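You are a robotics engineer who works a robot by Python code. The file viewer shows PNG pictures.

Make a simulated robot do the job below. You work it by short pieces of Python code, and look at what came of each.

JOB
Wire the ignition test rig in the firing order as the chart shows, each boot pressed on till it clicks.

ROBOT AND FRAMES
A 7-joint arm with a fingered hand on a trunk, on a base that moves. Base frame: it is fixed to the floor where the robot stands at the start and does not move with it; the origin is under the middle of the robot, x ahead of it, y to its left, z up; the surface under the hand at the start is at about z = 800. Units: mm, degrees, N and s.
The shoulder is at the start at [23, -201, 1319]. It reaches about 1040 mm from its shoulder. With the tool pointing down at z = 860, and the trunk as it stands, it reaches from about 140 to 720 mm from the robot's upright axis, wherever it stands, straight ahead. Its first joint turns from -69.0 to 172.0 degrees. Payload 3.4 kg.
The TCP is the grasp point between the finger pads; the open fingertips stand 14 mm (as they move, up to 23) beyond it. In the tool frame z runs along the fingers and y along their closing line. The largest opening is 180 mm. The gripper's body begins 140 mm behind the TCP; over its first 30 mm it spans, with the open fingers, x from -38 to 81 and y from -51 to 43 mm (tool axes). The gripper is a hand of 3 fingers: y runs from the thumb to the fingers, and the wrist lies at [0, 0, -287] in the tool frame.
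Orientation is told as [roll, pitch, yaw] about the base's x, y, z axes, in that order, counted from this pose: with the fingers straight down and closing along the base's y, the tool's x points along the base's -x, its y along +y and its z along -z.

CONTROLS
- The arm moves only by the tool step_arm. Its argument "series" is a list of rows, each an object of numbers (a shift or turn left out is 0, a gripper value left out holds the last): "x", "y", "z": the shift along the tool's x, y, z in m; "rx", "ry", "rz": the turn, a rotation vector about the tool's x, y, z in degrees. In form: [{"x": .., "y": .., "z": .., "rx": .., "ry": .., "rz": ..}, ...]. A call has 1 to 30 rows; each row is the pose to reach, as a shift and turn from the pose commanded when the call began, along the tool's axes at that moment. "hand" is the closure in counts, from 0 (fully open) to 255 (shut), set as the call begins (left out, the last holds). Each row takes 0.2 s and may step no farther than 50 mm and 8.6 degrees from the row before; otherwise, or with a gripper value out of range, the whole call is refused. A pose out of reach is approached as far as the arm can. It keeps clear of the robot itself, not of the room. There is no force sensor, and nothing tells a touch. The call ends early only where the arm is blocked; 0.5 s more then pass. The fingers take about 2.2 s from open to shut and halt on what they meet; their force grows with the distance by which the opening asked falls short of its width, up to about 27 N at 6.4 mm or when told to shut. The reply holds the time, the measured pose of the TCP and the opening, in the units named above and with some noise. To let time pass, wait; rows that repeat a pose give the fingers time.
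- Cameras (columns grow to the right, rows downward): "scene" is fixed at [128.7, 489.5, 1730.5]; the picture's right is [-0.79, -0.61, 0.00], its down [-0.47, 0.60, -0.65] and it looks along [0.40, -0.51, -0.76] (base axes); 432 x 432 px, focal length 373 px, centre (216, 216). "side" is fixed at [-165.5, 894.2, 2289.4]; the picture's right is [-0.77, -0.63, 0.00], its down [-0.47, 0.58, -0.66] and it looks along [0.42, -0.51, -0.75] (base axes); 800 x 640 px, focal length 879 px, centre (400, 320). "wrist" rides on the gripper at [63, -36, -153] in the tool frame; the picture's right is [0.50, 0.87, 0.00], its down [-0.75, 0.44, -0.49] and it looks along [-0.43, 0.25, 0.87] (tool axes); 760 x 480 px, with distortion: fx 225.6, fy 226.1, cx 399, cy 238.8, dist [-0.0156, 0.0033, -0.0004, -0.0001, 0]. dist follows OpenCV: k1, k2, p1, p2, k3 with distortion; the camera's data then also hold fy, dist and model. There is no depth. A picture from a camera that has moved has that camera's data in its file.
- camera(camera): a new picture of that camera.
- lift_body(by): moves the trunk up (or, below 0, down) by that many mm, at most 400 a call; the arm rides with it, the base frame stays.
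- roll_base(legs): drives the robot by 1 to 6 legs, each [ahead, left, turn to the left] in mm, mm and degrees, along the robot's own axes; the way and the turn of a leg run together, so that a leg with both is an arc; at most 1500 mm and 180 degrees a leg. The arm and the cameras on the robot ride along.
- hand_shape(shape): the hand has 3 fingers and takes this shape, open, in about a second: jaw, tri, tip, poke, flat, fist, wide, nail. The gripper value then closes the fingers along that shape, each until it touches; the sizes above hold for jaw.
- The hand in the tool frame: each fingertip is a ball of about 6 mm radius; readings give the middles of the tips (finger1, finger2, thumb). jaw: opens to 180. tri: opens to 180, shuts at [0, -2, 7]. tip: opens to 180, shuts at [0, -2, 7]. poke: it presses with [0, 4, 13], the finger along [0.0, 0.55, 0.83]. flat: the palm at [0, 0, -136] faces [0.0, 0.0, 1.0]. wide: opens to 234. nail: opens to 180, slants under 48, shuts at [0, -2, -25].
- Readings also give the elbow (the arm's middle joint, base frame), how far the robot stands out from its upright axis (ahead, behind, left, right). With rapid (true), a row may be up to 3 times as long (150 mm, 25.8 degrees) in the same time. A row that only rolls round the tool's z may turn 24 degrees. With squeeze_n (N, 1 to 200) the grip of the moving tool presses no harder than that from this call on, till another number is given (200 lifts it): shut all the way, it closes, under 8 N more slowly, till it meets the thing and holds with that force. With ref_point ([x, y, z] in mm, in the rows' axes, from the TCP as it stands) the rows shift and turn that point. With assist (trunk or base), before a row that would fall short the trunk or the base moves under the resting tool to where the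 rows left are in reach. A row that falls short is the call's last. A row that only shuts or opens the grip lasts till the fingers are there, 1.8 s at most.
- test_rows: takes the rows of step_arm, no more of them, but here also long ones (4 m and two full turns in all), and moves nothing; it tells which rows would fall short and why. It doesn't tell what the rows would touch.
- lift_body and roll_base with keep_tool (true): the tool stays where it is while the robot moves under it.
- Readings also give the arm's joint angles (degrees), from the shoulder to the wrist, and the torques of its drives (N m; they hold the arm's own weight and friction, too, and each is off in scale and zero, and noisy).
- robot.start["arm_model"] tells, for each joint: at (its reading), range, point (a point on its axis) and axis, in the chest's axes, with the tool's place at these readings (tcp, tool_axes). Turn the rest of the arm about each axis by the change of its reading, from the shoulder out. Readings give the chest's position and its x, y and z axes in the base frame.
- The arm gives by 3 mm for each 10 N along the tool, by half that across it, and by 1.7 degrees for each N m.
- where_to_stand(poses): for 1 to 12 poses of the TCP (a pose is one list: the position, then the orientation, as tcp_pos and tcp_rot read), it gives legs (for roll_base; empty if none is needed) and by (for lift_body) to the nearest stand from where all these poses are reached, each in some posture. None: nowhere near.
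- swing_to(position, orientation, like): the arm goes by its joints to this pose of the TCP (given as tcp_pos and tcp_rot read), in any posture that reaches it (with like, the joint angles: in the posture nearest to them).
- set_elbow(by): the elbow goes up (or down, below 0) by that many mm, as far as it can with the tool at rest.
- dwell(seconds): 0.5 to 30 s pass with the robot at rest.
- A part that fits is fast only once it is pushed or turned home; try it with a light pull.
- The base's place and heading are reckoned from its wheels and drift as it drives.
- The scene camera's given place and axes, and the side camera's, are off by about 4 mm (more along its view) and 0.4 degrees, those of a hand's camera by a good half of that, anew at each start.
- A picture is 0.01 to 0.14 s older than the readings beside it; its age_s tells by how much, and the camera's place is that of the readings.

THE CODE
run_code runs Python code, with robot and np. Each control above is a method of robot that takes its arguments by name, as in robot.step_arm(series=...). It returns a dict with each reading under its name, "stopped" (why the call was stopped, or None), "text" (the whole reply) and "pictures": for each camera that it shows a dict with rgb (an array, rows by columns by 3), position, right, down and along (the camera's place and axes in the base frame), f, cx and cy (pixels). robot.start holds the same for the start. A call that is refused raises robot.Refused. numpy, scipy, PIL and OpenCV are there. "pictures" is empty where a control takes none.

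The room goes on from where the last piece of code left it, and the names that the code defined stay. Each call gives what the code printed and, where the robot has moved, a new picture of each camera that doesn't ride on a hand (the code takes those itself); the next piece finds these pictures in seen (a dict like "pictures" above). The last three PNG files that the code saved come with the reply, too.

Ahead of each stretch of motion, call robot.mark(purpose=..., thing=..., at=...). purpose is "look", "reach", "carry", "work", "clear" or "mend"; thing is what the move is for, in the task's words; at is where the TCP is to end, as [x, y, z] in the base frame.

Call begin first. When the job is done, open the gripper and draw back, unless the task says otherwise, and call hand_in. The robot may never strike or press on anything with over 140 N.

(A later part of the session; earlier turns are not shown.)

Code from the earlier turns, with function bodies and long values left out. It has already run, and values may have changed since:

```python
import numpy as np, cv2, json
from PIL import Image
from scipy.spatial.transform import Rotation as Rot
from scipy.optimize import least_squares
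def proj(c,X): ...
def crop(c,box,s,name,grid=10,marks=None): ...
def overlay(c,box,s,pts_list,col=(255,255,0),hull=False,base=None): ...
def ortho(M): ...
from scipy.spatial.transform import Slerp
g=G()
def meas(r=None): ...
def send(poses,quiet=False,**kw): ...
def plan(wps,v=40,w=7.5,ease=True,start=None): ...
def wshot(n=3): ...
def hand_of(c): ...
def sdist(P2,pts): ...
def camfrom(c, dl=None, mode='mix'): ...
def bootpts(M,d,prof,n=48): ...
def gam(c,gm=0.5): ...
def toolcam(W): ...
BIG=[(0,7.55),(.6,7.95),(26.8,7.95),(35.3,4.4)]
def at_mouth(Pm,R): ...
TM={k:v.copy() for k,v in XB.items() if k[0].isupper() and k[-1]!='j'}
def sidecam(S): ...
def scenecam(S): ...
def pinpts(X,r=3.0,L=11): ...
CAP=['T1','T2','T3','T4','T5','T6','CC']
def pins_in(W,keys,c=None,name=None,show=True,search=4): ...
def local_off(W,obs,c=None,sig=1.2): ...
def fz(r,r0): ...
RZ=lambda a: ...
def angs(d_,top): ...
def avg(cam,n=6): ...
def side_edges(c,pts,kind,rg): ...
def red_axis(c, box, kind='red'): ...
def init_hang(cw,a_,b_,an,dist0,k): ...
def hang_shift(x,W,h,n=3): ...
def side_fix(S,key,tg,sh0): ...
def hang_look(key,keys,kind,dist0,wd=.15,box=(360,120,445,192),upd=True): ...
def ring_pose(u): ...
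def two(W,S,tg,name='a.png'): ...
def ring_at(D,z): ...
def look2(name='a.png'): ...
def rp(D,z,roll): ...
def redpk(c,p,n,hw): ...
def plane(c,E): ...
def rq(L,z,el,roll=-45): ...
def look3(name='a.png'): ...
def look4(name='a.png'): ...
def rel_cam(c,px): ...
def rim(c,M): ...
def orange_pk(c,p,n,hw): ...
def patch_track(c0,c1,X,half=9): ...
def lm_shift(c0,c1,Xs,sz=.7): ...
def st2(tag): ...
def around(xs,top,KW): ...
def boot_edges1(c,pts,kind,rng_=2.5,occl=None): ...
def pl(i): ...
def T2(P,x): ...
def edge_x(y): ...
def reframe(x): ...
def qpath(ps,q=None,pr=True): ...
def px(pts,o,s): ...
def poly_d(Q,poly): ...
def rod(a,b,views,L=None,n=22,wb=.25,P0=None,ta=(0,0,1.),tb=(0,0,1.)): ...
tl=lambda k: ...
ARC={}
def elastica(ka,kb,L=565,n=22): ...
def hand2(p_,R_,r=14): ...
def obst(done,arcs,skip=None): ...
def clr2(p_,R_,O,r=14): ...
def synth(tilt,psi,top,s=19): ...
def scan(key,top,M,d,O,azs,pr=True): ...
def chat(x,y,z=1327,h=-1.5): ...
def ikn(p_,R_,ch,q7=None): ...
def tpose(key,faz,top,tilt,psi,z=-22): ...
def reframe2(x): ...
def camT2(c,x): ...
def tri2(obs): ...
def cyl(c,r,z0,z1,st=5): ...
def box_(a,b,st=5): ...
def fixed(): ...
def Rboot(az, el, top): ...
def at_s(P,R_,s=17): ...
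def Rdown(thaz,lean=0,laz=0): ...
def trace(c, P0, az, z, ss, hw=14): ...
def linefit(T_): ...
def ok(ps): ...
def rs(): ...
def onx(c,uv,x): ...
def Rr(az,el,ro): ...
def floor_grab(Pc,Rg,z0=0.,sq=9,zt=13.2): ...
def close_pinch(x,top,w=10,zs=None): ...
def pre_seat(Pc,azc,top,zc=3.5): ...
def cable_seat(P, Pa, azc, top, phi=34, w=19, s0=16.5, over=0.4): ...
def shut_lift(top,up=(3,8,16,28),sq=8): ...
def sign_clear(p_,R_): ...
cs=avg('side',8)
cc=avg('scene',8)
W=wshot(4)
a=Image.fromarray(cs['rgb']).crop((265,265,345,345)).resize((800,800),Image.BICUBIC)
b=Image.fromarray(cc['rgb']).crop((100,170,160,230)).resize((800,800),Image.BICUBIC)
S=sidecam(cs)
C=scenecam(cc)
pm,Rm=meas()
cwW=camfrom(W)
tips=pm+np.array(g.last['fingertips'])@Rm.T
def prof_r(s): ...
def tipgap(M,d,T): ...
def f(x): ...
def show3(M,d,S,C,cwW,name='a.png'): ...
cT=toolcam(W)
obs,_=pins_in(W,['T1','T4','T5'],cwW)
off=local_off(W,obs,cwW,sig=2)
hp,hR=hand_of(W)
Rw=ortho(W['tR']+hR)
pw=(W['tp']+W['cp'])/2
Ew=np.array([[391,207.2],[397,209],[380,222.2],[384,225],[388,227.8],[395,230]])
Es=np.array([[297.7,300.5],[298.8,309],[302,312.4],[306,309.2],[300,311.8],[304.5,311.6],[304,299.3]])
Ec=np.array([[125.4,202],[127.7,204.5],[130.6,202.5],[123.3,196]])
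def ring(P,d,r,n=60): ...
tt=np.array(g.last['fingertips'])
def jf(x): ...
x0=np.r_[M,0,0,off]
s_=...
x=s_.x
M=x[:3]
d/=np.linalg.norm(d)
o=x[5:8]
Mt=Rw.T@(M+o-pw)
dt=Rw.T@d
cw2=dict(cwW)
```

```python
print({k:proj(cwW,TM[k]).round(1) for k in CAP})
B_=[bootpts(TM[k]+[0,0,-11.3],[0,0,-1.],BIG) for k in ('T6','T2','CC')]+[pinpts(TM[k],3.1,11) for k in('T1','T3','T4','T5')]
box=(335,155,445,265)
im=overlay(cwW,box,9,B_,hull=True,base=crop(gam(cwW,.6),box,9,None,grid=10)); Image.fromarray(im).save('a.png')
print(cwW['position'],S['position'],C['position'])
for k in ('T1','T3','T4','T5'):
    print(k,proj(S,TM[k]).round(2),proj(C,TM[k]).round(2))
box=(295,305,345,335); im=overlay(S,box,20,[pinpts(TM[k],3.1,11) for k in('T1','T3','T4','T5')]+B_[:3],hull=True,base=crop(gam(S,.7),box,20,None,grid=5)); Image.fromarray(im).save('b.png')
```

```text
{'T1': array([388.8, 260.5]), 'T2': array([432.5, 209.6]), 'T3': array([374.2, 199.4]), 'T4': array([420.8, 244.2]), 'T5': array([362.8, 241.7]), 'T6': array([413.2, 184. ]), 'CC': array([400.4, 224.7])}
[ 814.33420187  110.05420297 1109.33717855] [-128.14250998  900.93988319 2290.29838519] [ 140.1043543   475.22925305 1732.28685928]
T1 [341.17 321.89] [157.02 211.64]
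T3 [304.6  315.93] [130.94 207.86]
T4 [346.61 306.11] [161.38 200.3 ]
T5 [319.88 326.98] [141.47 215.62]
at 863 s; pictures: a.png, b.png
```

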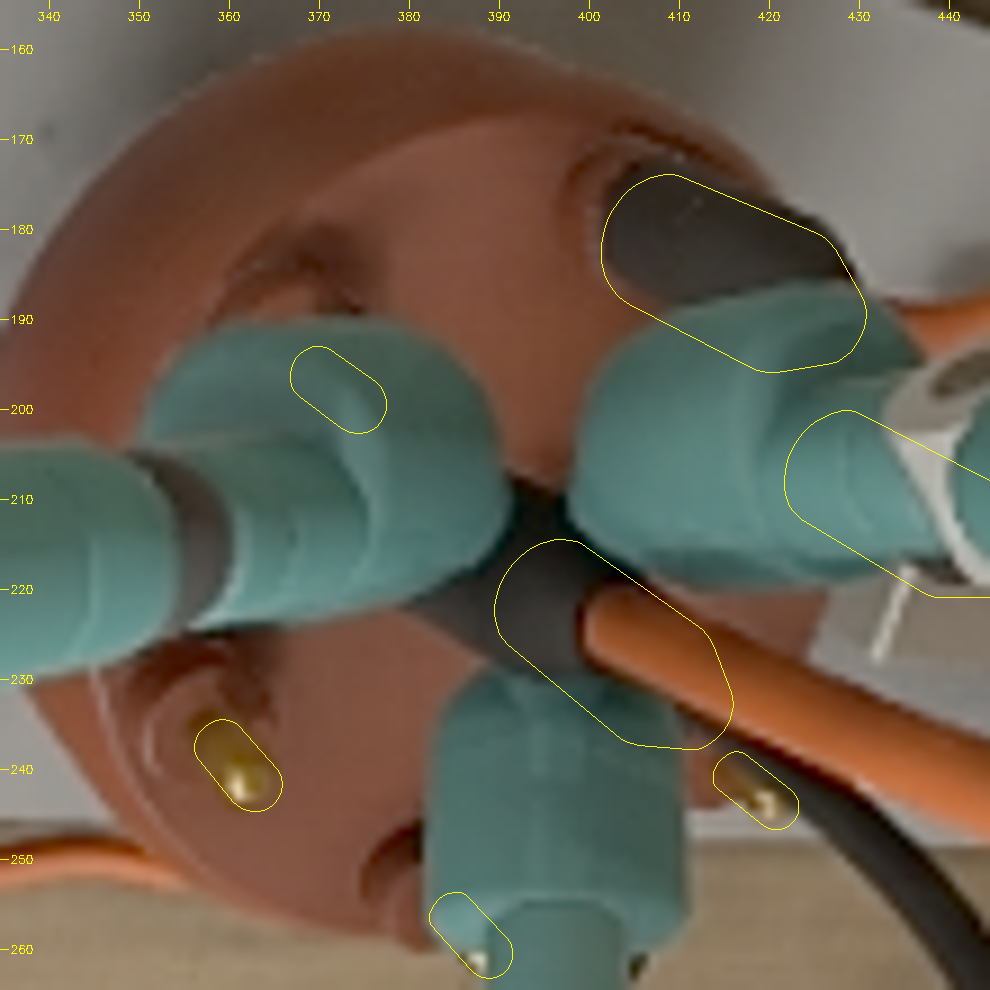

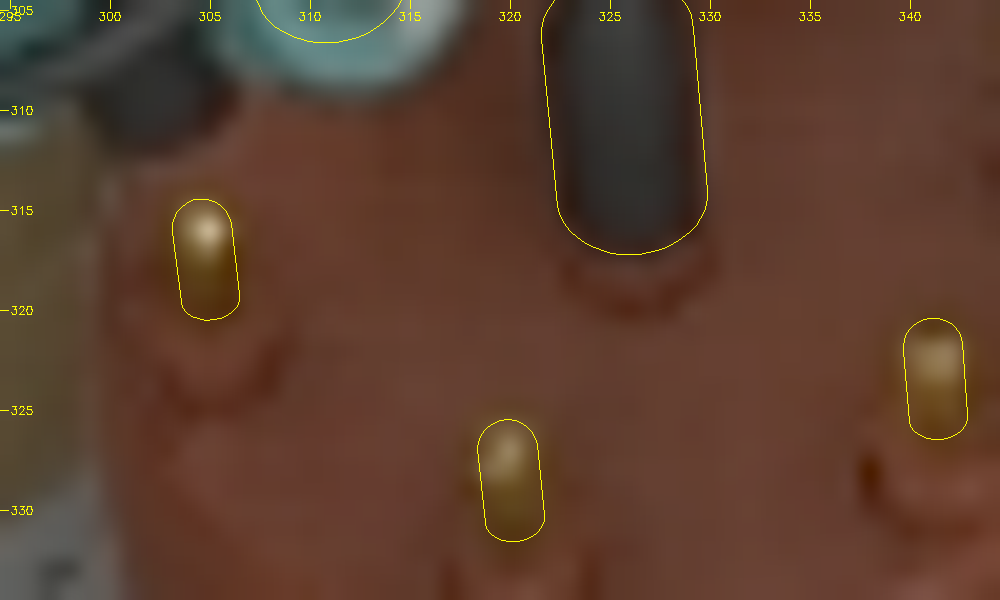

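```python
from scipy.ndimage import map_coordinates as mc
def edge_at(c,p,n,rg=2.5):
    # subpixel edge near p along outward normal n: dark boot inside, lighter outside
    t=np.arange(-rg-1.5,rg+1.51,.1); I=c['rgb'].astype(float); v=np.array([np.mean([mc(I[:,:,k],[p[1]+n[1]*t+n[0]*o,p[0]+n[0]*t-n[1]*o],order=3,mode='nearest') for o in(-.5,0,.5)],0) for k in range(3)]).T
    y=v@[.5,.4,.1]; gr=np.gradient(y); m=np.abs(t)<=rg; i=np.argmax(np.where(m,gr,-9)); w=np.clip(gr,0,None)*(np.abs(t-t[i])<1.0); t0=(w*t).sum()/max(w.sum(),1e-6)
    return np.array(p)+np.array(n)*t0,gr[i]*10
def hull_normals(P2,pts):
    out=[]
    for p in pts:
        e=.3; gx=sdist(P2,[p+[e,0]])[0]-sdist(P2,[p-[e,0]])[0]; gy=sdist(P2,[p+[0,e]])[0]-sdist(P2,[p-[0,e]])[0]; n=-np.array([gx,gy]); out.append(n/np.linalg.norm(n))
    return out
def refine(c,B,pts,rg=1.5):
    P2=proj(c,B); pts=np.array(pts,float); r=[edge_at(c,p,n,rg) for p,n in zip(pts,hull_normals(P2,pts))]; return np.array([a for a,b in r]),np.array([b for a,b in r])
# bias of the edge finder, from the seated centre boot
Bc=bootpts(TM['CC']+[0,0,-11.3],[0,0,-1.],BIG)
for c_,pts in((S,[[322,309],[322.2,312],[322.6,315],[324,316.8],[326,317.2],[328.5,316.6],[329.7,314],[329.5,311],[329.3,308]]),):
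    e,s=refine(c_,Bc,pts); print(sdist(proj(c_,Bc),e).round(2),s.round())
B=bootpts(M,d,BIG); Bt=bootpts(Mt,dt,BIG)
Es2,s1=refine(S,B,[[297.5,299.5],[297.7,301],[298.2,303.5],[298.8,309.5],[300,311.8],[302,312.4],[304.5,311.6],[306,309.2]]); print(Es2.round(2),s1.round())
Ew2,s2=refine(cT,Bt,[[392,207.5],[394,208],[396,209],[382,223.5],[384,225],[386,226.3],[388,227.8]]); print(Ew2.round(2),s2.round())
Ec2,s3=refine(C,B,[[125.4,202],[126.2,203.9],[127.7,204.5],[129.6,203.9],[130.6,202.5],[123.3,196]]); print(Ec2.round(2),s3.round())
```

```text
[-0.28  0.11  0.03 -0.13 -0.24 -0.13  0.26  0.12 -0.09] [14. 12. 19. 14. 21. 18. 21. 29. 20.]
[[297.54 299.51]
 [297.37 301.06]
 [298.36 303.47]
 [298.42 309.57]
 [299.84 312.1 ]
 [302.   312.44]
 [304.54 311.68]
 [306.42 309.19]] [18. 32. 30. 20. 12. 26. 25. 28.]
[[392.08 207.33]
 [393.94 208.15]
 [396.   208.99]
 [381.91 223.66]
 [384.05 224.91]
 [386.   226.3 ]
 [388.22 227.42]] [37. 27. 16. 23. 25. 29. 30.]
[[125.01 202.12]
 [125.84 204.06]
 [127.7  204.54]
 [129.56 203.84]
 [130.57 202.51]
 [123.49 196.05]] [35. 31. 36. 25. 28. 48.]
at 863 s; pictures: none, as the robot has not moved
```

```python
def joint(W,S,C,Es,Ec,Ew,Ecab,x0,off,so=.6):
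    cT=toolcam(W); hp,hR=hand_of(W); Rw=ortho(W['tR']+hR); pw=(W['tp']+W['cp'])/2; tt=np.array(g.last['fingertips'])
    def un(x):
        M=x[:3]; d=np.array([x[3],x[4],-1.]); d/=np.linalg.norm(d); return M,d,Rw.T@(M+x[5:8]-pw),Rw.T@d
    def jf(x):
        M,d,Mt,dt=un(x); gp,s=tipgap(Mt,dt,tt); B=bootpts(M,d,BIG); Bt=bootpts(Mt,dt,BIG); cab=np.vstack([ring(Mt-dt*35.3,dt,3.5),ring(Mt-dt*45,dt,3.5)])
        return np.r_[sdist(proj(S,B),Es)/.25,sdist(proj(C,B),Ec)/.4 if len(Ec) else [],sdist(proj(cT,Bt),Ew)/.35,sdist(proj(cT,cab),Ecab)/.5,(gp-gp.mean())/.8,(gp.mean()-4.7)/1,(x[5:8]-off)/so]
    s_=least_squares(jf,x0,x_scale=[1,1,1,.03,.03,1,1,1],loss='soft_l1',jac=lambda x:np.array([(jf(x+e)-jf(x-e))/(2*e.sum()) for e in np.diag([.15,.15,.15,.005,.005,.15,.15,.15])]).T); x=s_.x; M,d,Mt,dt=un(x)
    print('res',s_.fun.round(1)); print('M',M.round(1),'d',d.round(3),'o',x[5:].round(1),'tips',[v.round(1) for v in tipgap(Mt,dt,tt)],'Mt',Mt.round(1),np.round(angs(dt,0)))
    print('sd',np.sqrt(np.diag(np.linalg.inv(s_.jac.T@s_.jac))).round(2)); return x,M,d,Mt,dt
Ecab=np.array([[399.6,224],[401,220.5],[404,219.4],[401.5,227.7]])
for of_ in (off,np.array([.7,0,-.5]),np.array([1.4,.3,0])):
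    x,M,d,Mt,dt=joint(W,S,C,Es2,Ec2,Ew2,Ecab,x,of_); print((M-TM['T3']).round(1))
cw2=dict(cwW); cw2['position']=np.array(cwW['position'])-x[5:8]
show3(M,d,S,C,cw2)
```

```text
res [ 0.3  0.1  2.7 -0.4 -1.1 -0.5  0.2 -0.7 -0.   0.8  1.9  2.3  1.  -0.8  0.4  0.4  0.3  0.7  0.5 -0.3 -0.   0.1 -0.3  0.6  0.4  1.5 -2.6  1.1 -0.3  0.6  0.3
  0. ]
M [753.3  17.4 946.8] d [-0.097  0.085 -0.992] o [ 1.5  0.6 -0.8] tips [array([5.5, 2.3, 5.2]), array([33.7, 27.1, 23.7])] Mt [-12.2 -10.8  29.4] [ 31. -20.]
sd [0.57 0.59 0.77 0.02 0.02 0.69 0.53 0.56]
[-3.8  8.  28.1]
res [ 0.3  0.3  2.8 -0.4 -1.  -0.3  0.3 -0.7 -0.1  0.7  1.9  2.4  1.1 -0.8  0.3  0.3  0.2  0.5  0.4 -0.4 -0.1  0.1 -0.4  0.5  0.5  1.5 -2.9  1.4 -0.2  0.6  0.8
 -0.1]
M [753.6  17.2 946.3] d [-0.098  0.079 -0.992] o [ 1.1  0.5 -0.6] tips [array([5.7, 2.2, 5.6]), array([34. , 27.4, 24.1])] Mt [-12.3 -10.5  29.9] [ 31. -20.]
sd [0.58 0.58 0.78 0.02 0.02 0.69 0.62 0.57]
[-3.6  7.8 27.6]
res [ 0.4  0.4  2.9 -0.5 -1.  -0.3  0.3 -0.5 -0.   0.7  1.9  2.3  1.1 -0.7  0.5  0.5  0.4  0.7  0.5 -0.2  0.1 -0.1 -0.5  0.5  0.5  1.3 -2.1  0.8 -0.5  0.6  0.7
 -0.1]
M [753.2  17.4 946.8] d [-0.1    0.075 -0.992] o [ 1.8  0.7 -0.1] tips [array([5.2, 2.5, 4.9]), array([33.1, 26.4, 23.2])] Mt [-11.9 -10.6  28.8] [ 30. -20.]
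sd [0.57 0.58 0.77 0.02 0.02 0.68 0.6  0.57]
[-3.9  8.  28.1]
at 863 s; pictures: a.png
```

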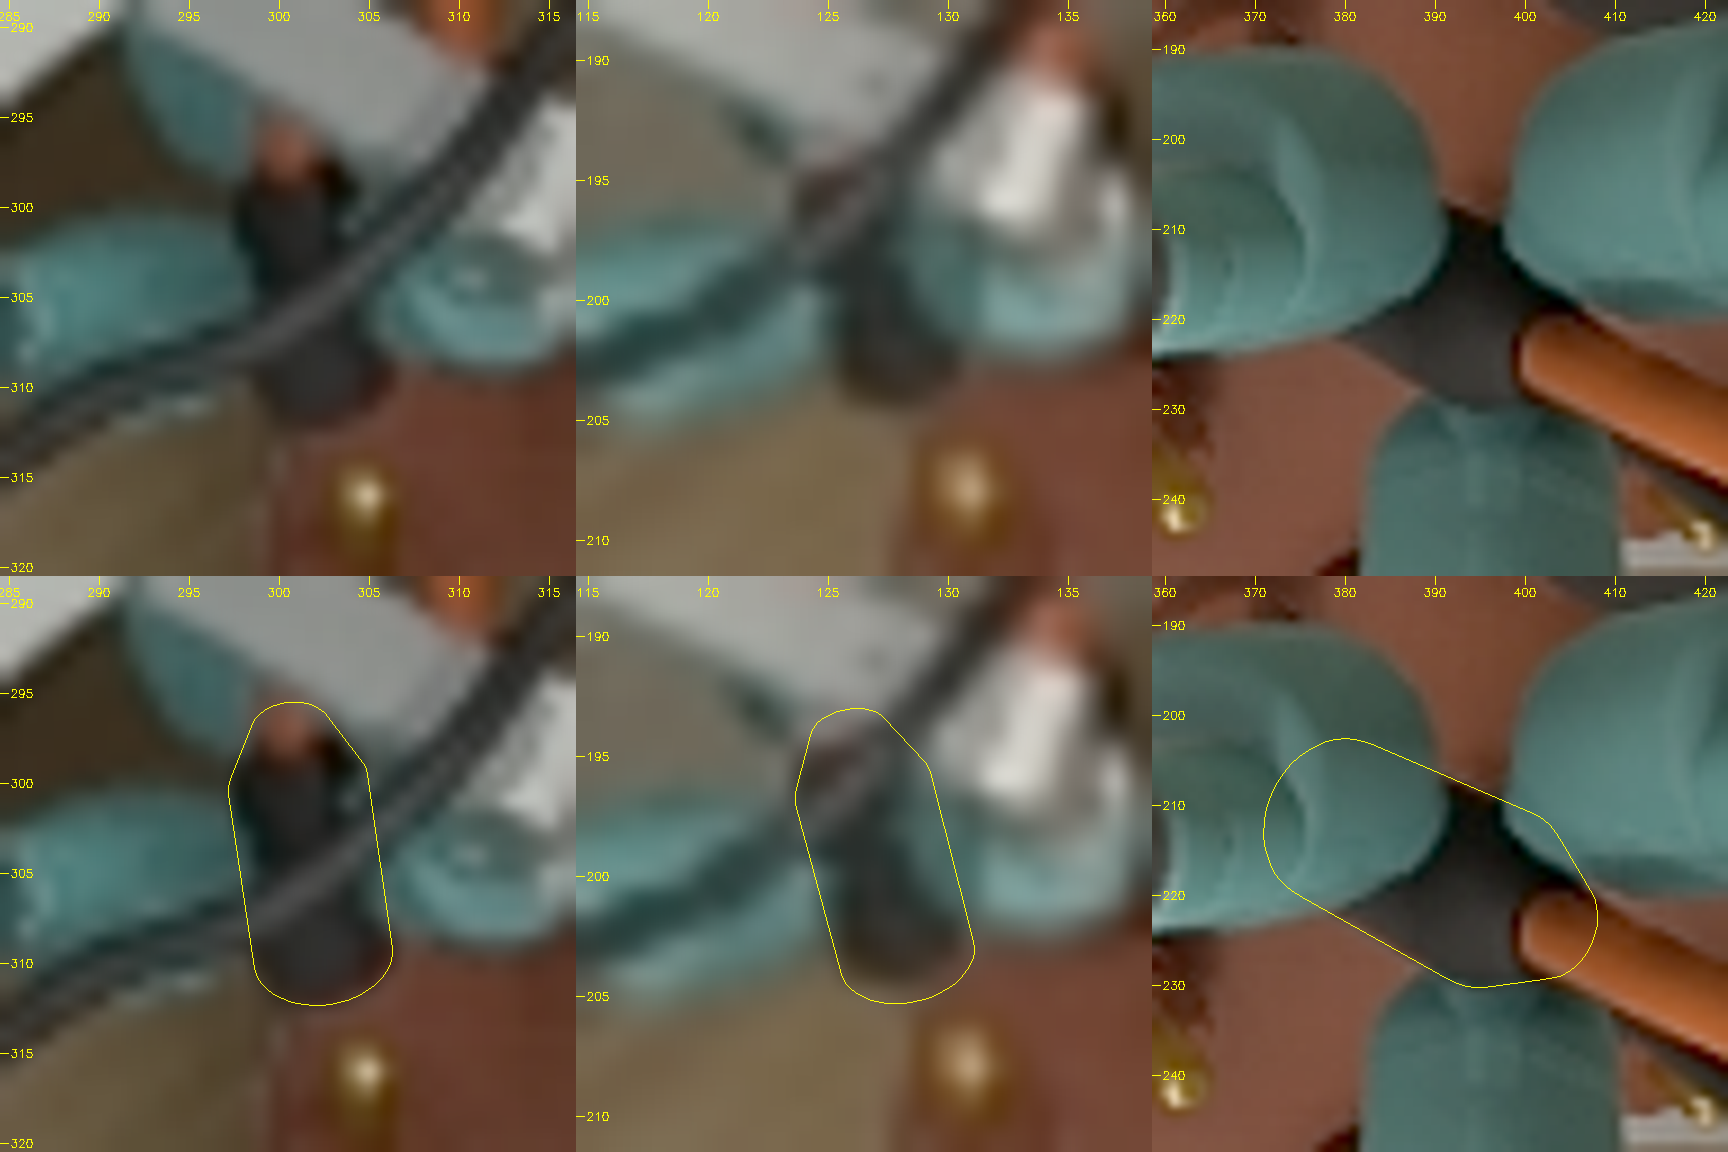

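```python
Mw=np.array([753.6,17.1,946.5]); dw=np.array([-.085,.068,-1.]); dw/=np.linalg.norm(dw)
hp,hR=hand_of(W); Rw=ortho(W['tR']+hR); g.d=Rw.T@dw; g.M=Mt.copy(); g.bx=np.r_[g.M,angs(g.d,0)]
ax=np.cross(dw,[0,0,-1.]); an=np.arcsin(np.linalg.norm(ax)); R1=Rot.from_rotvec(ax/np.linalg.norm(ax)*an).as_matrix()@g.R
mo=g.p+g.R@g.M; T=mo+(TM['T3']-Mw)
print('now',sign_clear(g.p,g.R),np.degrees(an),g.R[:,2],R1[:,2])
O=obst(g.done,ARC,'T3')
print(clr2(g.p,g.R,O)[:5])
for sp in(0,8,16,24):
    Rn=RZ(sp)@R1
    for h in(9,-11):
        p_=at_mouth(T+[0,0,h],Rn)[0]; print(sp,h,p_.round(),sign_clear(p_,Rn),clr2(p_,Rn,O)[:5],ok(plan([(p_,Rn)])))
```

```text
now (np.float64(27.1), np.float64(82.2), np.float64(59.1)) 6.212364190894241 [ 0.09599281 -0.49416783 -0.86405066] [ 0.16724653 -0.5511708  -0.81745908]
[(4.7, 'aK', 't', 1043), (27.4, 'aG', 't', 997), (44.4, 'CC', '2', 937), (45.0, 'T6', '1', 937), (45.8, 'aC', '1', 945)]
0 9 [762.  16. 960.] (np.float64(38.2), np.float64(103.0), np.float64(65.6)) [(-7.4, 'aK', 't', 1043), (20.9, 'aG', 't', 994), (28.7, 'CC', '2', 937), (29.9, 'T6', '1', 937), (31.9, 'aC', '1', 942)] True
0 -11 [762.  16. 940.] (np.float64(38.2), np.float64(103.0), np.float64(65.6)) [(-17.7, 'aK', 'p', 1060), (13.9, 'aG', 't', 991), (21.6, 'T6', '1', 937), (22.0, 'T5', '2', 916), (22.4, 'CC', '2', 937)] True
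8 9 [762.  16. 960.] (np.float64(54.7), np.float64(124.5), np.float64(66.6)) [(-5.3, 'aK', 't', 1043), (14.7, 'aG', 't', 983), (26.2, 'CC', '2', 937), (31.4, 'T6', '1', 937), (33.4, 'aC', '1', 942)] True
8 -11 [762.  16. 940.] (np.float64(54.7), np.float64(124.5), np.float64(66.6)) [(-12.8, 'aK', 'p', 1064), (8.3, 'aG', 't', 983), (19.5, 'CC', '2', 937), (22.1, 'T5', '2', 916), (23.8, 'T6', '1', 937)] True
16 9 [761.  16. 960.] (np.float64(71.6), np.float64(144.3), np.float64(66.7)) [(-1.7, 'aK', '1', 1076), (11.9, 'aG', 't', 980), (23.9, 'CC', '2', 937), (33.0, 'T6', '1', 937), (33.7, 'CN', 't', 941)] True
16 -11 [761.  16. 940.] (np.float64(71.6), np.float64(144.3), np.float64(66.7)) [(-12.6, 'aK', 'p', 1072), (6.6, 'aG', 't', 973), (16.3, 'CC', '2', 937), (18.1, 'CN', 't', 941), (23.0, 'T5', '2', 916)] True
24 9 [760.  17. 960.] (np.float64(88.6), np.float64(162.0), np.float64(67.3)) [(-7.4, 'aK', '1', 1076), (15.8, 'aG', 't', 976), (21.9, 'CC', '2', 937), (32.2, 'CN', 't', 941), (33.3, 'T6', '2', 937)] True
24 -11 [760.  17. 940.] (np.float64(88.6), np.float64(162.0), np.float64(67.3)) [(-6.5, 'aK', 'p', 1068), (7.6, 'aG', 't', 962), (12.7, 'CC', '2', 937), (16.7, 'CN', 't', 941), (24.7, 'T5', '2', 916)] True
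at 863 s; pictures: scene, side
```

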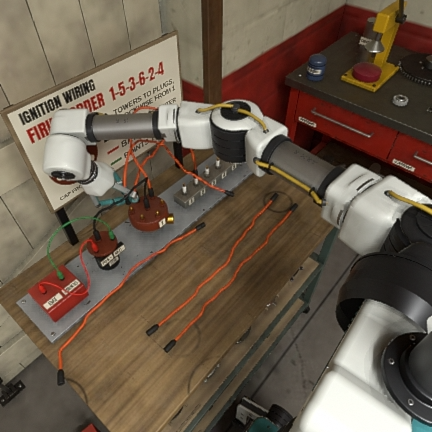

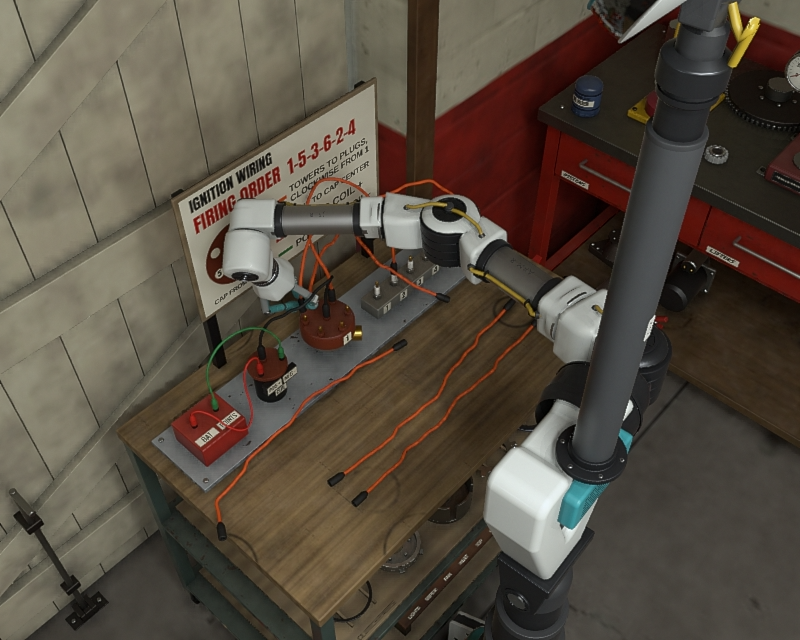

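```python
what="spark plug lead for cylinder 3, cap end"
Rn=R1; Sf=Slerp([0,1],Rot.from_matrix([g.R,Rn])); T9=T+[0,0,9]
robot.mark(purpose="work",thing=what,at=list((at_mouth(T-[0,0,11],Rn)[0]).round()))
ps=[at_mouth(mo+(T9-mo)*np.array([min(1,u*1.4),min(1,u*1.4),u]),Sf(min(1,u*1.2)).as_matrix()) for u in (.2,.45,.7,.9,1)]
if ok(ps): send(ps)
cs=avg('side',8); cc=avg('scene',8); W=wshot(4); S=sidecam(cs); C=scenecam(cc); cwW=camfrom(W)
print(g.last['fingertips'],g.last['gripper_width'],meas()[0]-g.p)
M=TM['T3']+[0,0,9]; d=np.array([0,0,-1.]); cw2=dict(cwW); cw2['position']=np.array(cwW['position'])-x[5:8]
show3(M,d,S,C,cw2); Image.fromarray(gam(W,.85)['rgb']).save('b.png')
```

```text
t 864.3 pos [761.   14.1 962.1] err [-1.4 -1.9  1.8] rot [-0.3 -0.  -0.1] w 14.3 stop None
  q [88.6, 16.4, -98.0, 55.4, -120.4, 93.9, -35.5] tau [30.96, -1.21, 7.93, 1.25, 0.34, -0.13, 0.14] elbow [440.6, -43.1, 1285.8] tips [[9.8, 3.9, 5.7], [-11.8, 7.3, 6.8], [0.1, -10.7, 5.2]] chest [66.1, 254.4, 1303.5]
[[9.8, 3.9, 5.7], [-11.8, 7.3, 6.8], [0.1, -10.7, 5.2]] 14.3 [-1.40560953 -1.88305388  1.84141859]
at 864 s; pictures: scene, side, a.png, b.png
```

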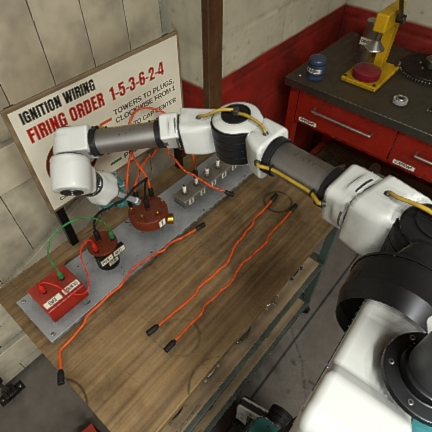

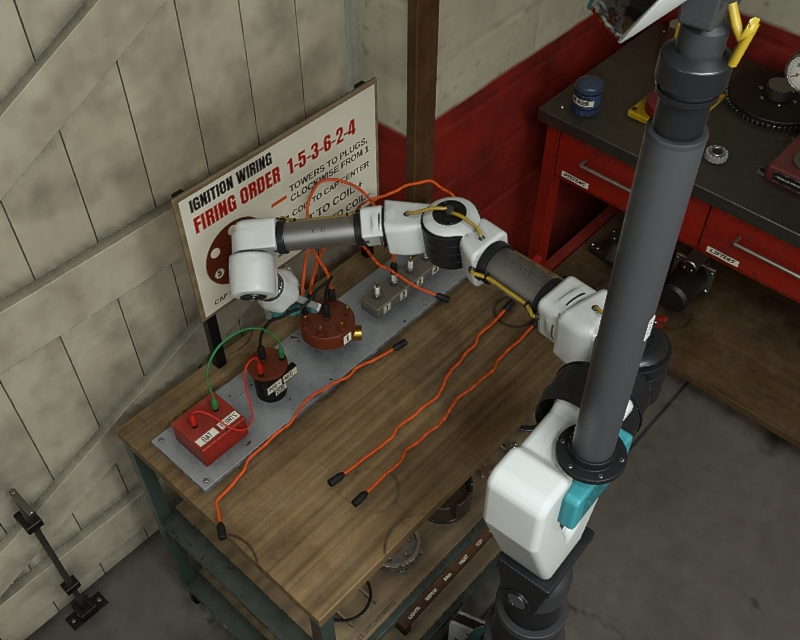

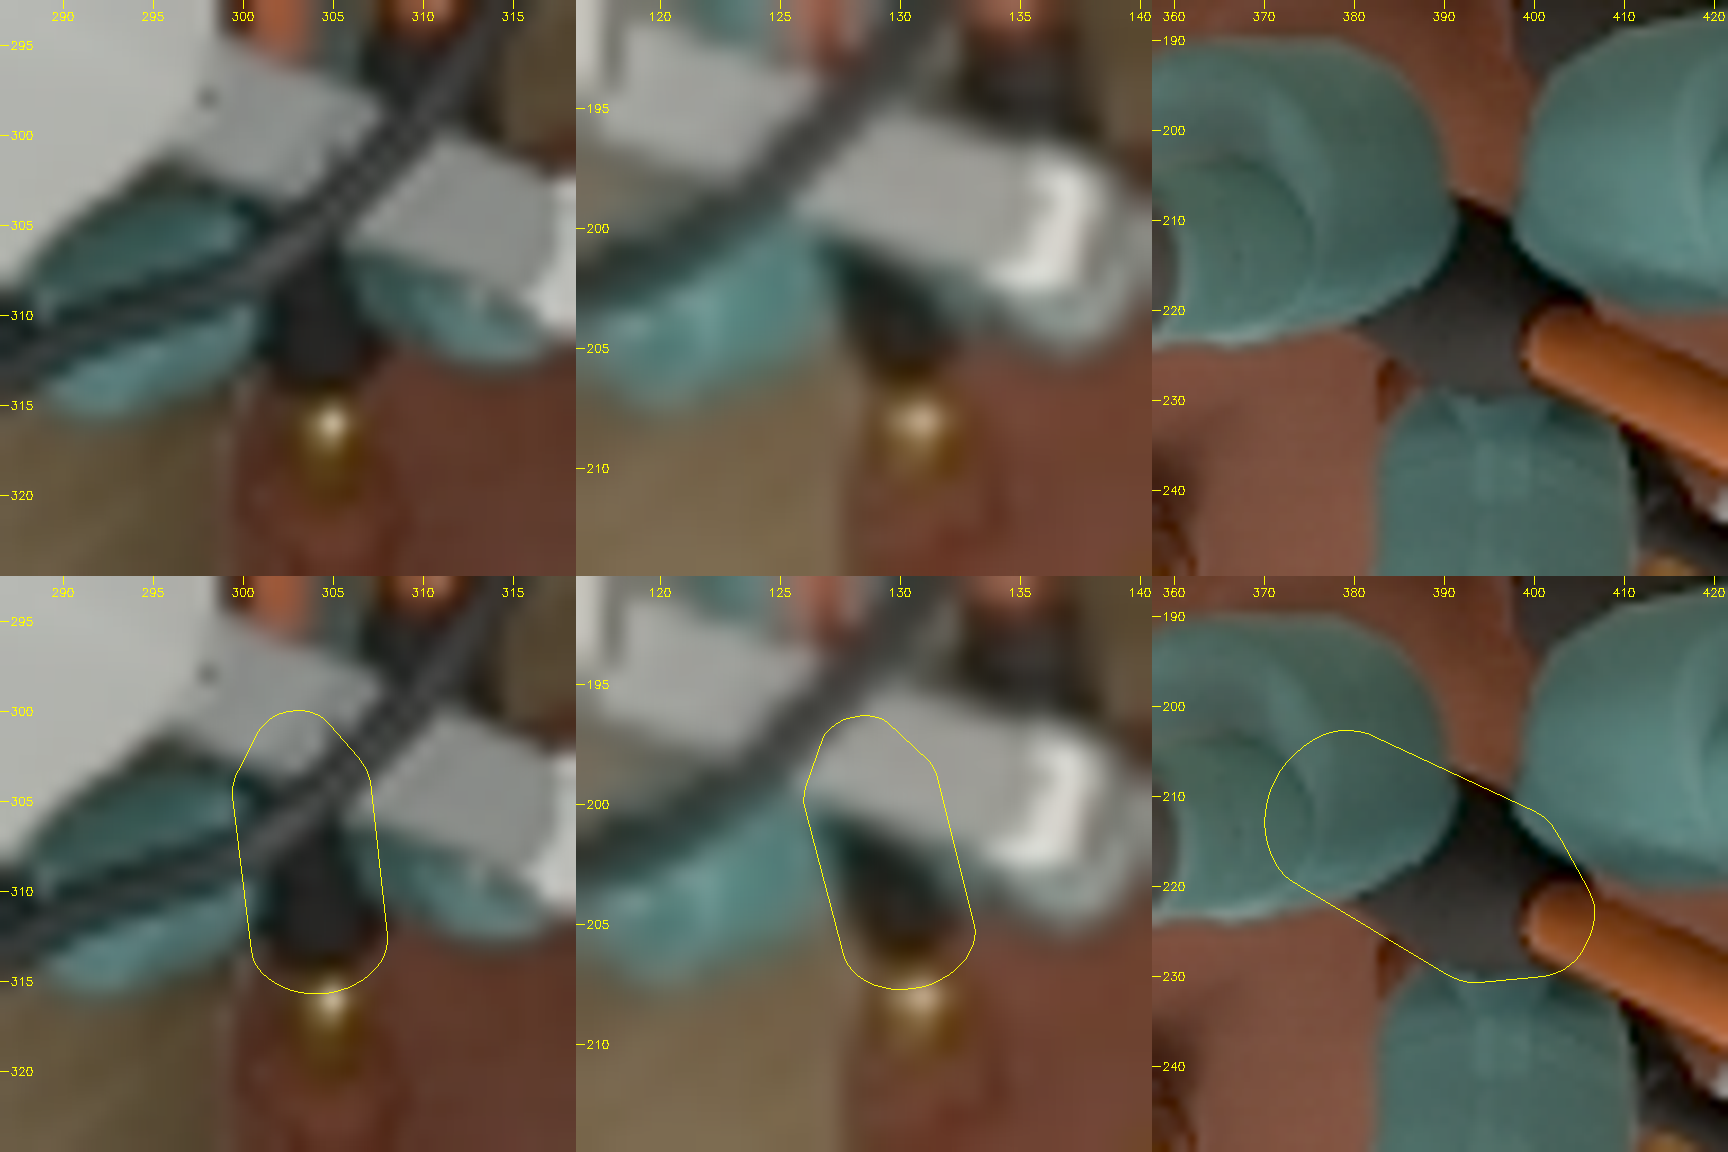

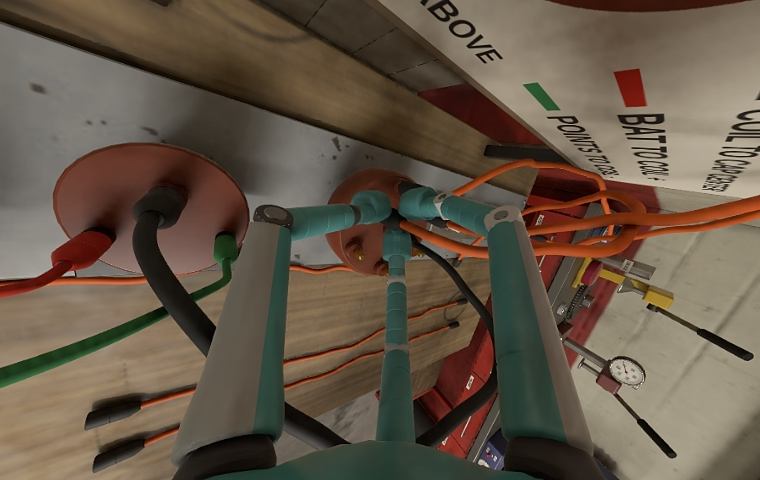

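```python
obs,_=pins_in(W,['T1','T4','T5'],cwW); off=local_off(W,obs,cwW,sig=2); print('off',off)
hp,hR=hand_of(W); Rw=ortho(W['tR']+hR); pw=(W['tp']+W['cp'])/2; cT=toolcam(W); print(pw,hp,meas()[0])
M=TM['T3']+[1.5,-.7,10.5]; B=bootpts(M,[0,0,-1.],BIG); Bt=bootpts(g.M,g.d,BIG)
Es2,s1=refine(S,B,[[300.7,309.5],[300.9,311.5],[302,313.6],[303,314.2],[306.6,313.4],[307.8,311.8]],1.2); print(Es2.round(2),s1.round())
Ew2,s2=refine(cT,Bt,[[392,207.5],[394,208],[396,209],[382,223.5],[384,225],[386,226.3],[388,227.8]]); print(Ew2.round(2),s2.round())
Ec2,s3=refine(C,B,[[127.7,204],[128.5,205.6],[132.2,205.3]],1.2); print(Ec2.round(2),s3.round())
Ecab=np.array([[399.2,224],[400.6,220.7],[404,219.5],[401.1,227.7]])
x,M,d,Mt,dt=joint(W,S,C,Es2,Ec2,Ew2,Ecab,np.r_[M,0,0,off],off); print((M-TM['T3']).round(1))
cw2=dict(cwW); cw2['position']=np.array(cwW['position'])-x[5:8]
show3(M,d,S,C,cw2)
```

```text
T4 [-1.27 -1.1 ] 0.65 0.13;  T5 [-2.37 -1.76] 0.69 0.27;
off [ 1.7878062   2.33495479 -0.40547784]
[761.70280476  15.04152694 961.17929071] [760.8073229   15.45534239 961.38614623] [761.   14.1 962.1]
[[300.8  309.49]
 [300.51 311.55]
 [301.8  314.02]
 [302.94 314.6 ]
 [306.88 313.7 ]
 [308.17 311.82]] [27. 38. 14. 20. 24. 21.]
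[[392.1  207.29]
 [393.99 208.02]
 [396.01 208.98]
 [381.95 223.58]
 [384.47 224.21]
 [386.52 225.43]
 [387.49 228.65]] [40. 33. 28. 18.  5.  6. 12.]
[[127.58 204.03]
 [128.36 205.74]
 [132.22 205.31]] [46. 39. 26.]
res [ 2.1 -0.3 -0.5 -0.8  0.2  0.2  0.5  1.   1.7  0.9  0.6  0.7  0.5  2.6  2.6 -4.   0.  -0.2  0.7  0.6  1.2 -1.6  0.3 -0.6  0.2 -0.1  0.2]
M [757.7   7.8 929.5] d [-0.01  -0.014 -1.   ] o [ 1.9  2.3 -0.3] tips [array([5.1, 2.8, 4.3]), array([32.5, 26. , 22.9])] Mt [-11.4 -10.6  28.5] [ 30. -19.]
sd [0.56 0.56 0.91 0.02 0.03 0.56 0.59 0.6 ]
[ 0.6 -1.7 10.7]
at 864 s; pictures: a.png
```

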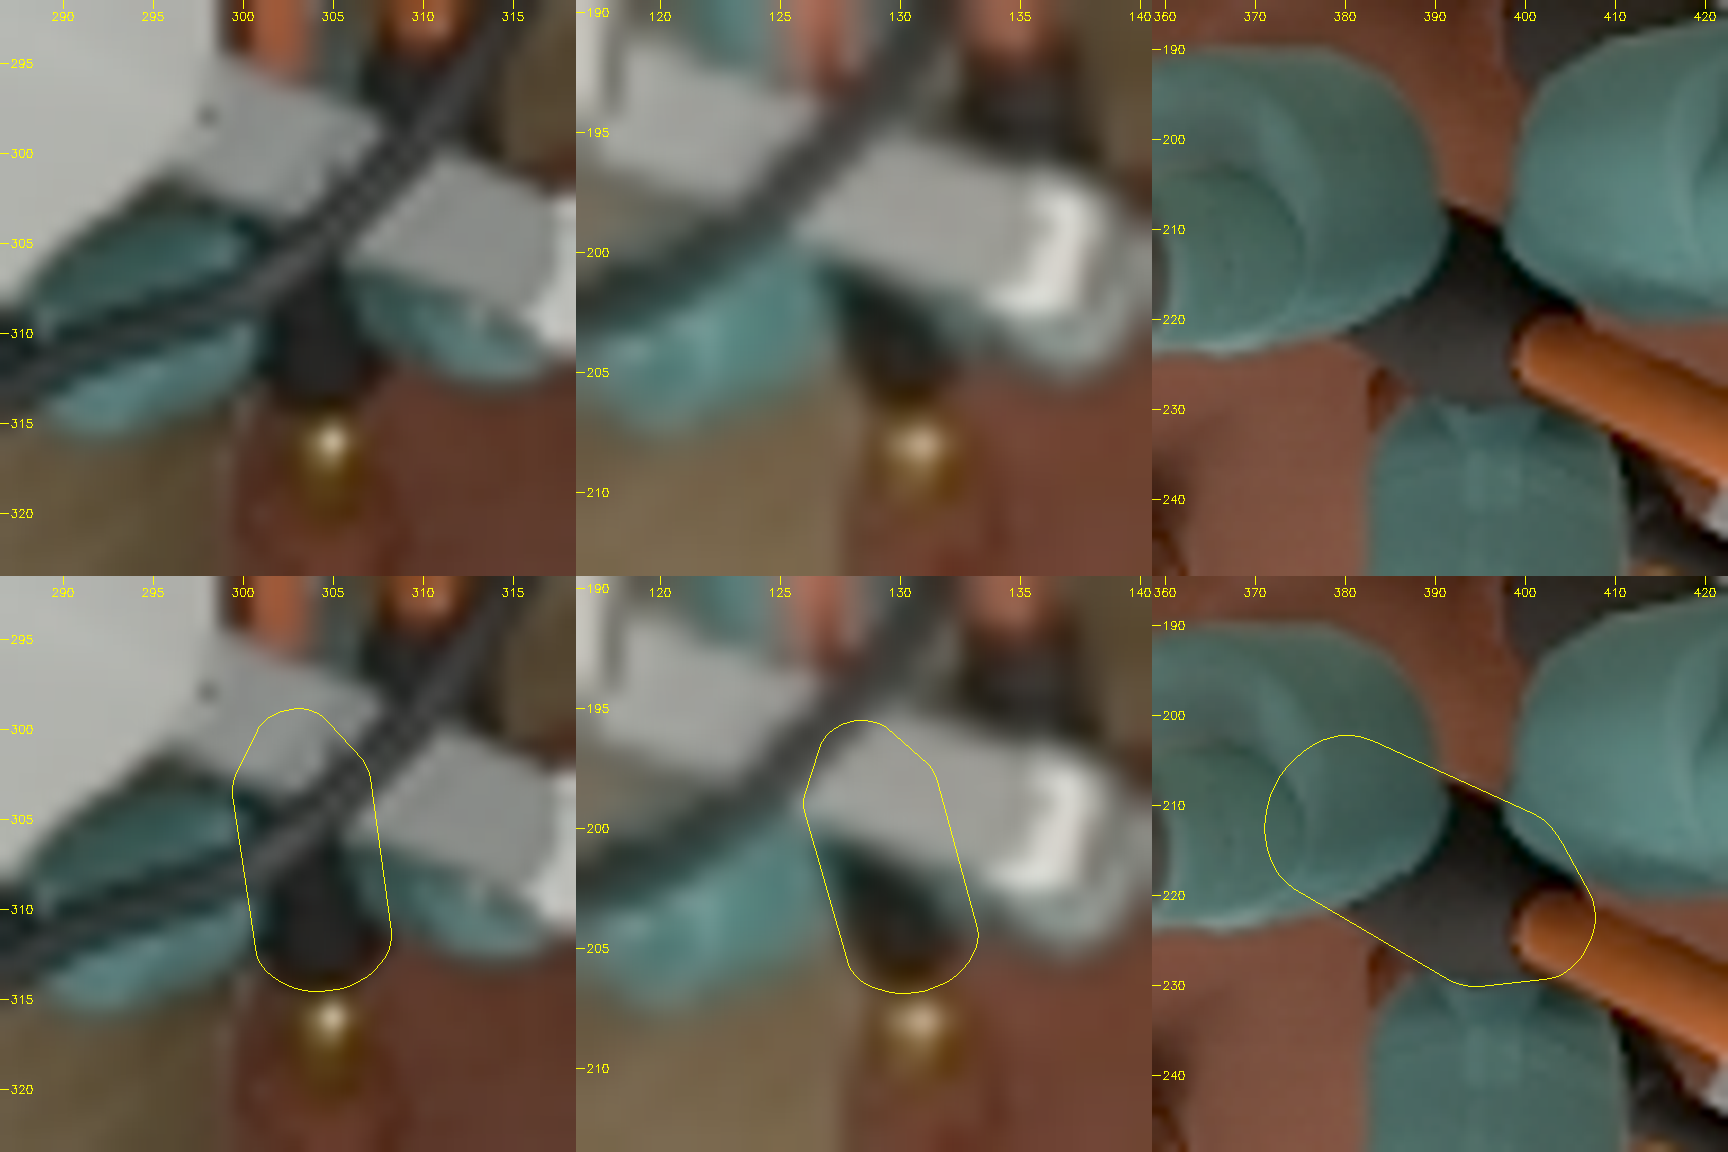

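```python
g.M=Mt.copy(); g.d=dt.copy(); g.bx=np.r_[g.M,angs(g.d,0)]
g.RA=g.R.copy(); g.pA=g.p+[-.7,1.4,-10.7]; g.tgt=meas()[0]+meas()[1]@g.M-np.array([.6,-1.7,10.7])
send([(g.pA+[0,0,z],g.RA) for z in (7.5,5,3.5)],quiet=True); g.r0=g.last; e0=meas()[0]-g.p; print(e0.round(1))
send([(g.pA-[0,0,z],g.RA) for z in (.5,2.7,5.5)],quiet=True)
def st3(tag,hz):
    global S,C,W,cwW
    r=g.last; pm,Rm=meas(); print(tag,'err',(pm-g.p).round(1),'F',fz(r,g.r0).round(1),'mouth(rigid)',(pm+Rm@g.M-g.tgt).round(1),r['fingertips'],r['gripper_width'])
    S=sidecam(avg('side',6)); C=scenecam(avg('scene',6)); W=wshot(3); cwW=camfrom(W); cw2=dict(cwW); cw2['position']=np.array(cwW['position'])-x[5:8]
    show3(TM['T3']+[0,0,hz],np.array([0,0,-1.]),S,C,cw2)
st3('in',-4.5)
```

```text
[-2.7 -0.9 -0.3]
in err [-1.4 -0.3  2.6] F [ 0.9 -0.2  5. ] mouth(rigid) [-0.1  1.3 -4.7] [[9.8, 3.9, 5.7], [-11.8, 7.8, 6.8], [-0.2, -9.9, 6.3]] 14.4
at 867 s; pictures: scene, side, a.png
```

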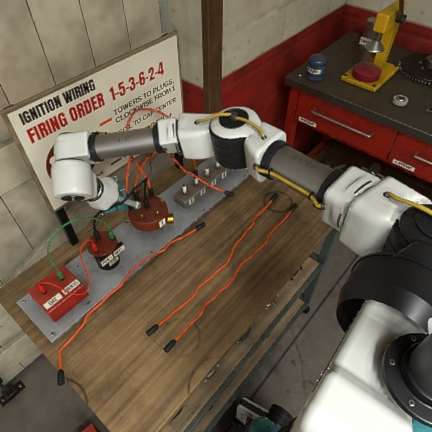

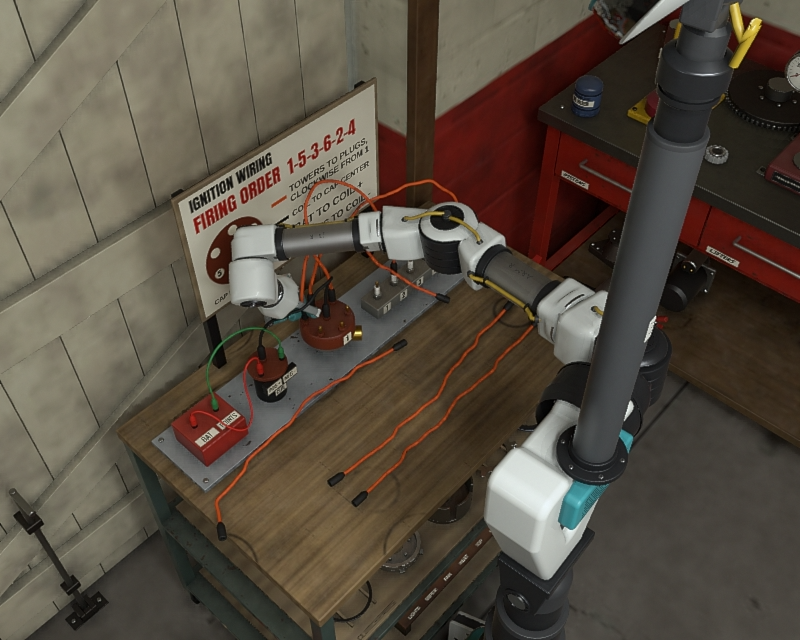

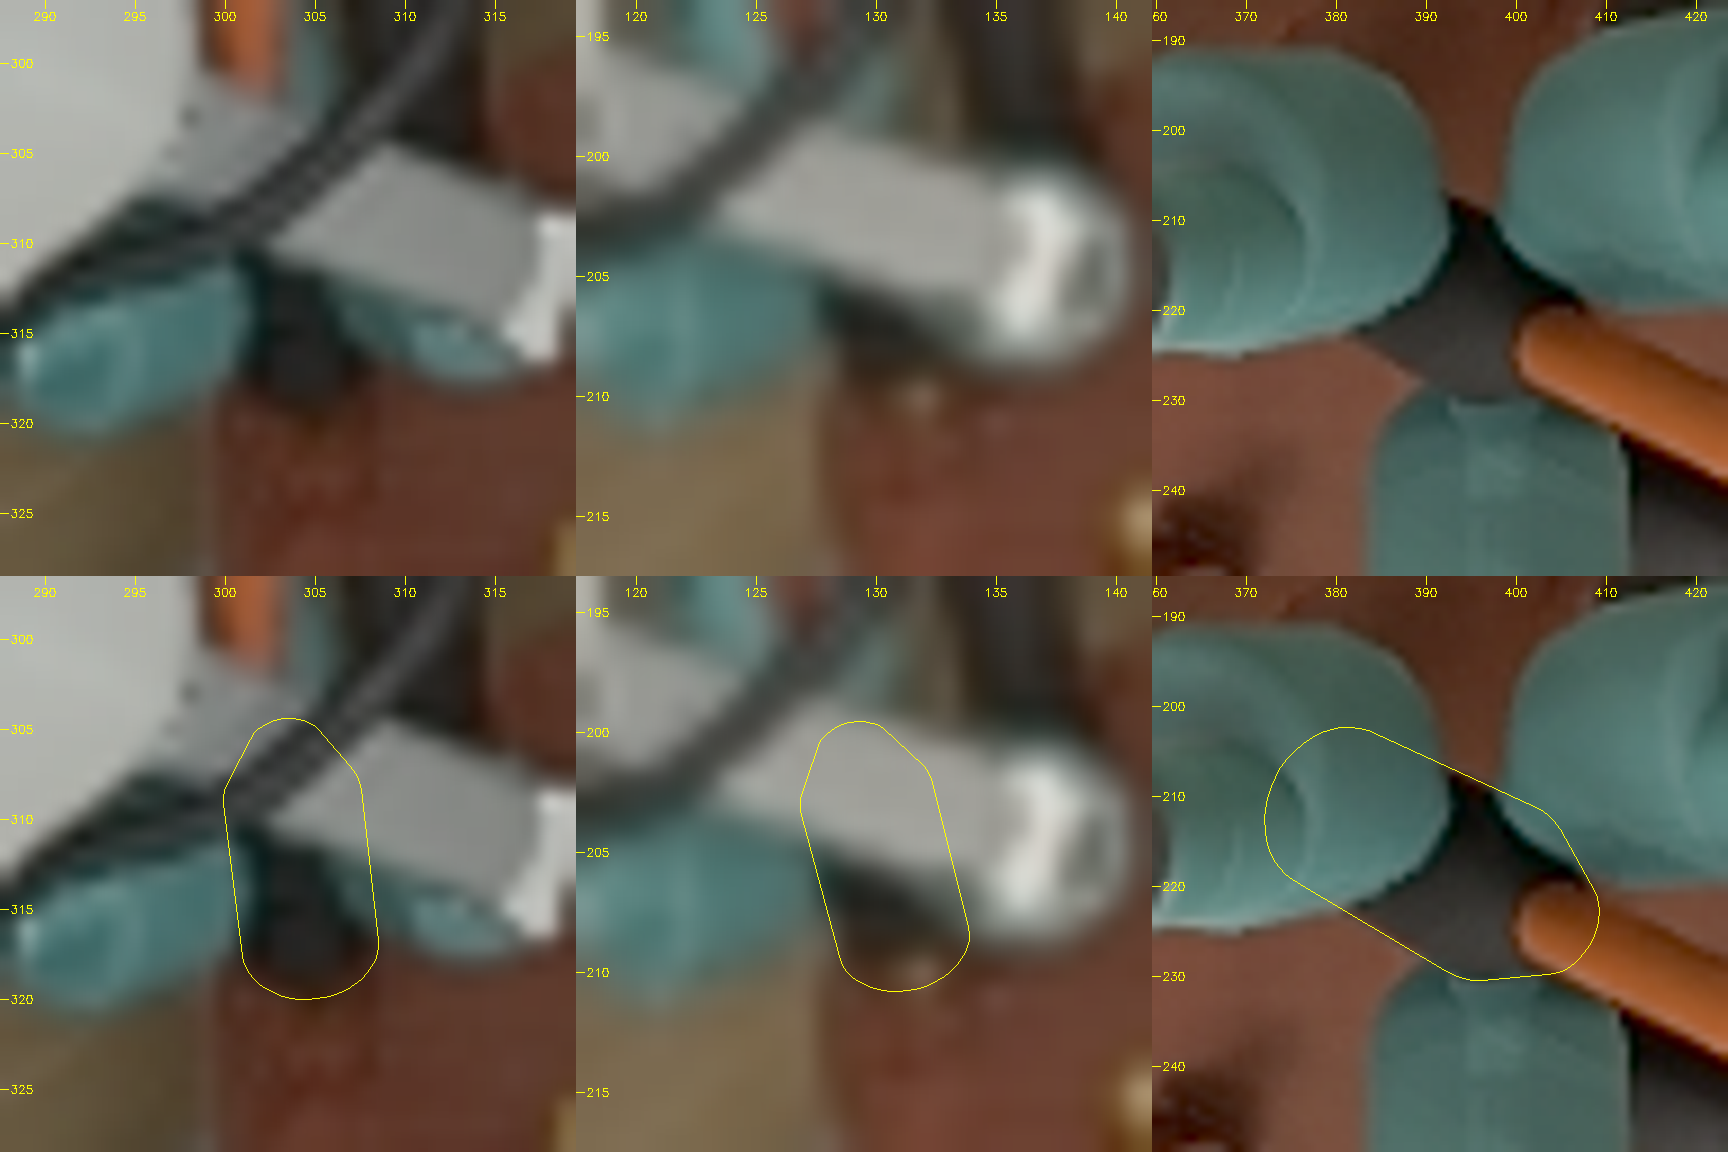

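```python
def bottom_v(S,key,u=304.6,v0=319):
    e,s=edge_at(S,np.array([u,v0]),np.array([0.05,1.]),2.5); z=np.arange(-14,14,.5); vb=[proj(S,bootpts(TM[key]+[0,0,h],[0,0,-1.],BIG))[:,1].max() for h in z]
    return e.round(2),round(s),np.interp(-e[1],-np.array(vb),z).round(1)
print([bottom_v(S,'T3',u) for u in(303.5,304.6,305.6)])
send([(g.pA-[0,0,z],g.RA) for z in (7.5,9.5)],quiet=True)
st3('deeper',-7); print([bottom_v(S,'T3',u,320) for u in(303.5,304.6,305.6)])
```

```text
[(array([303.53, 319.62]), 14, np.float64(-3.2)), (array([304.67, 320.48]), 9, np.float64(-5.9)), (array([305.67, 320.41]), 11, np.float64(-5.7))]
deeper err [-1.2 -0.9  3.8] F [ 1.2 -0.1  7.1] mouth(rigid) [ 0.2  0.7 -7.5] [[9.8, 3.9, 5.7], [-11.5, 8.2, 6.9], [0.0, -10.6, 4.8]] 14.5
[(array([303.62, 322.31]), 15, np.float64(-11.7)), (array([304.72, 322.4 ]), 16, np.float64(-12.0)), (array([305.72, 322.43]), 20, np.float64(-12.1))]
at 868 s; pictures: scene, side, a.png
```

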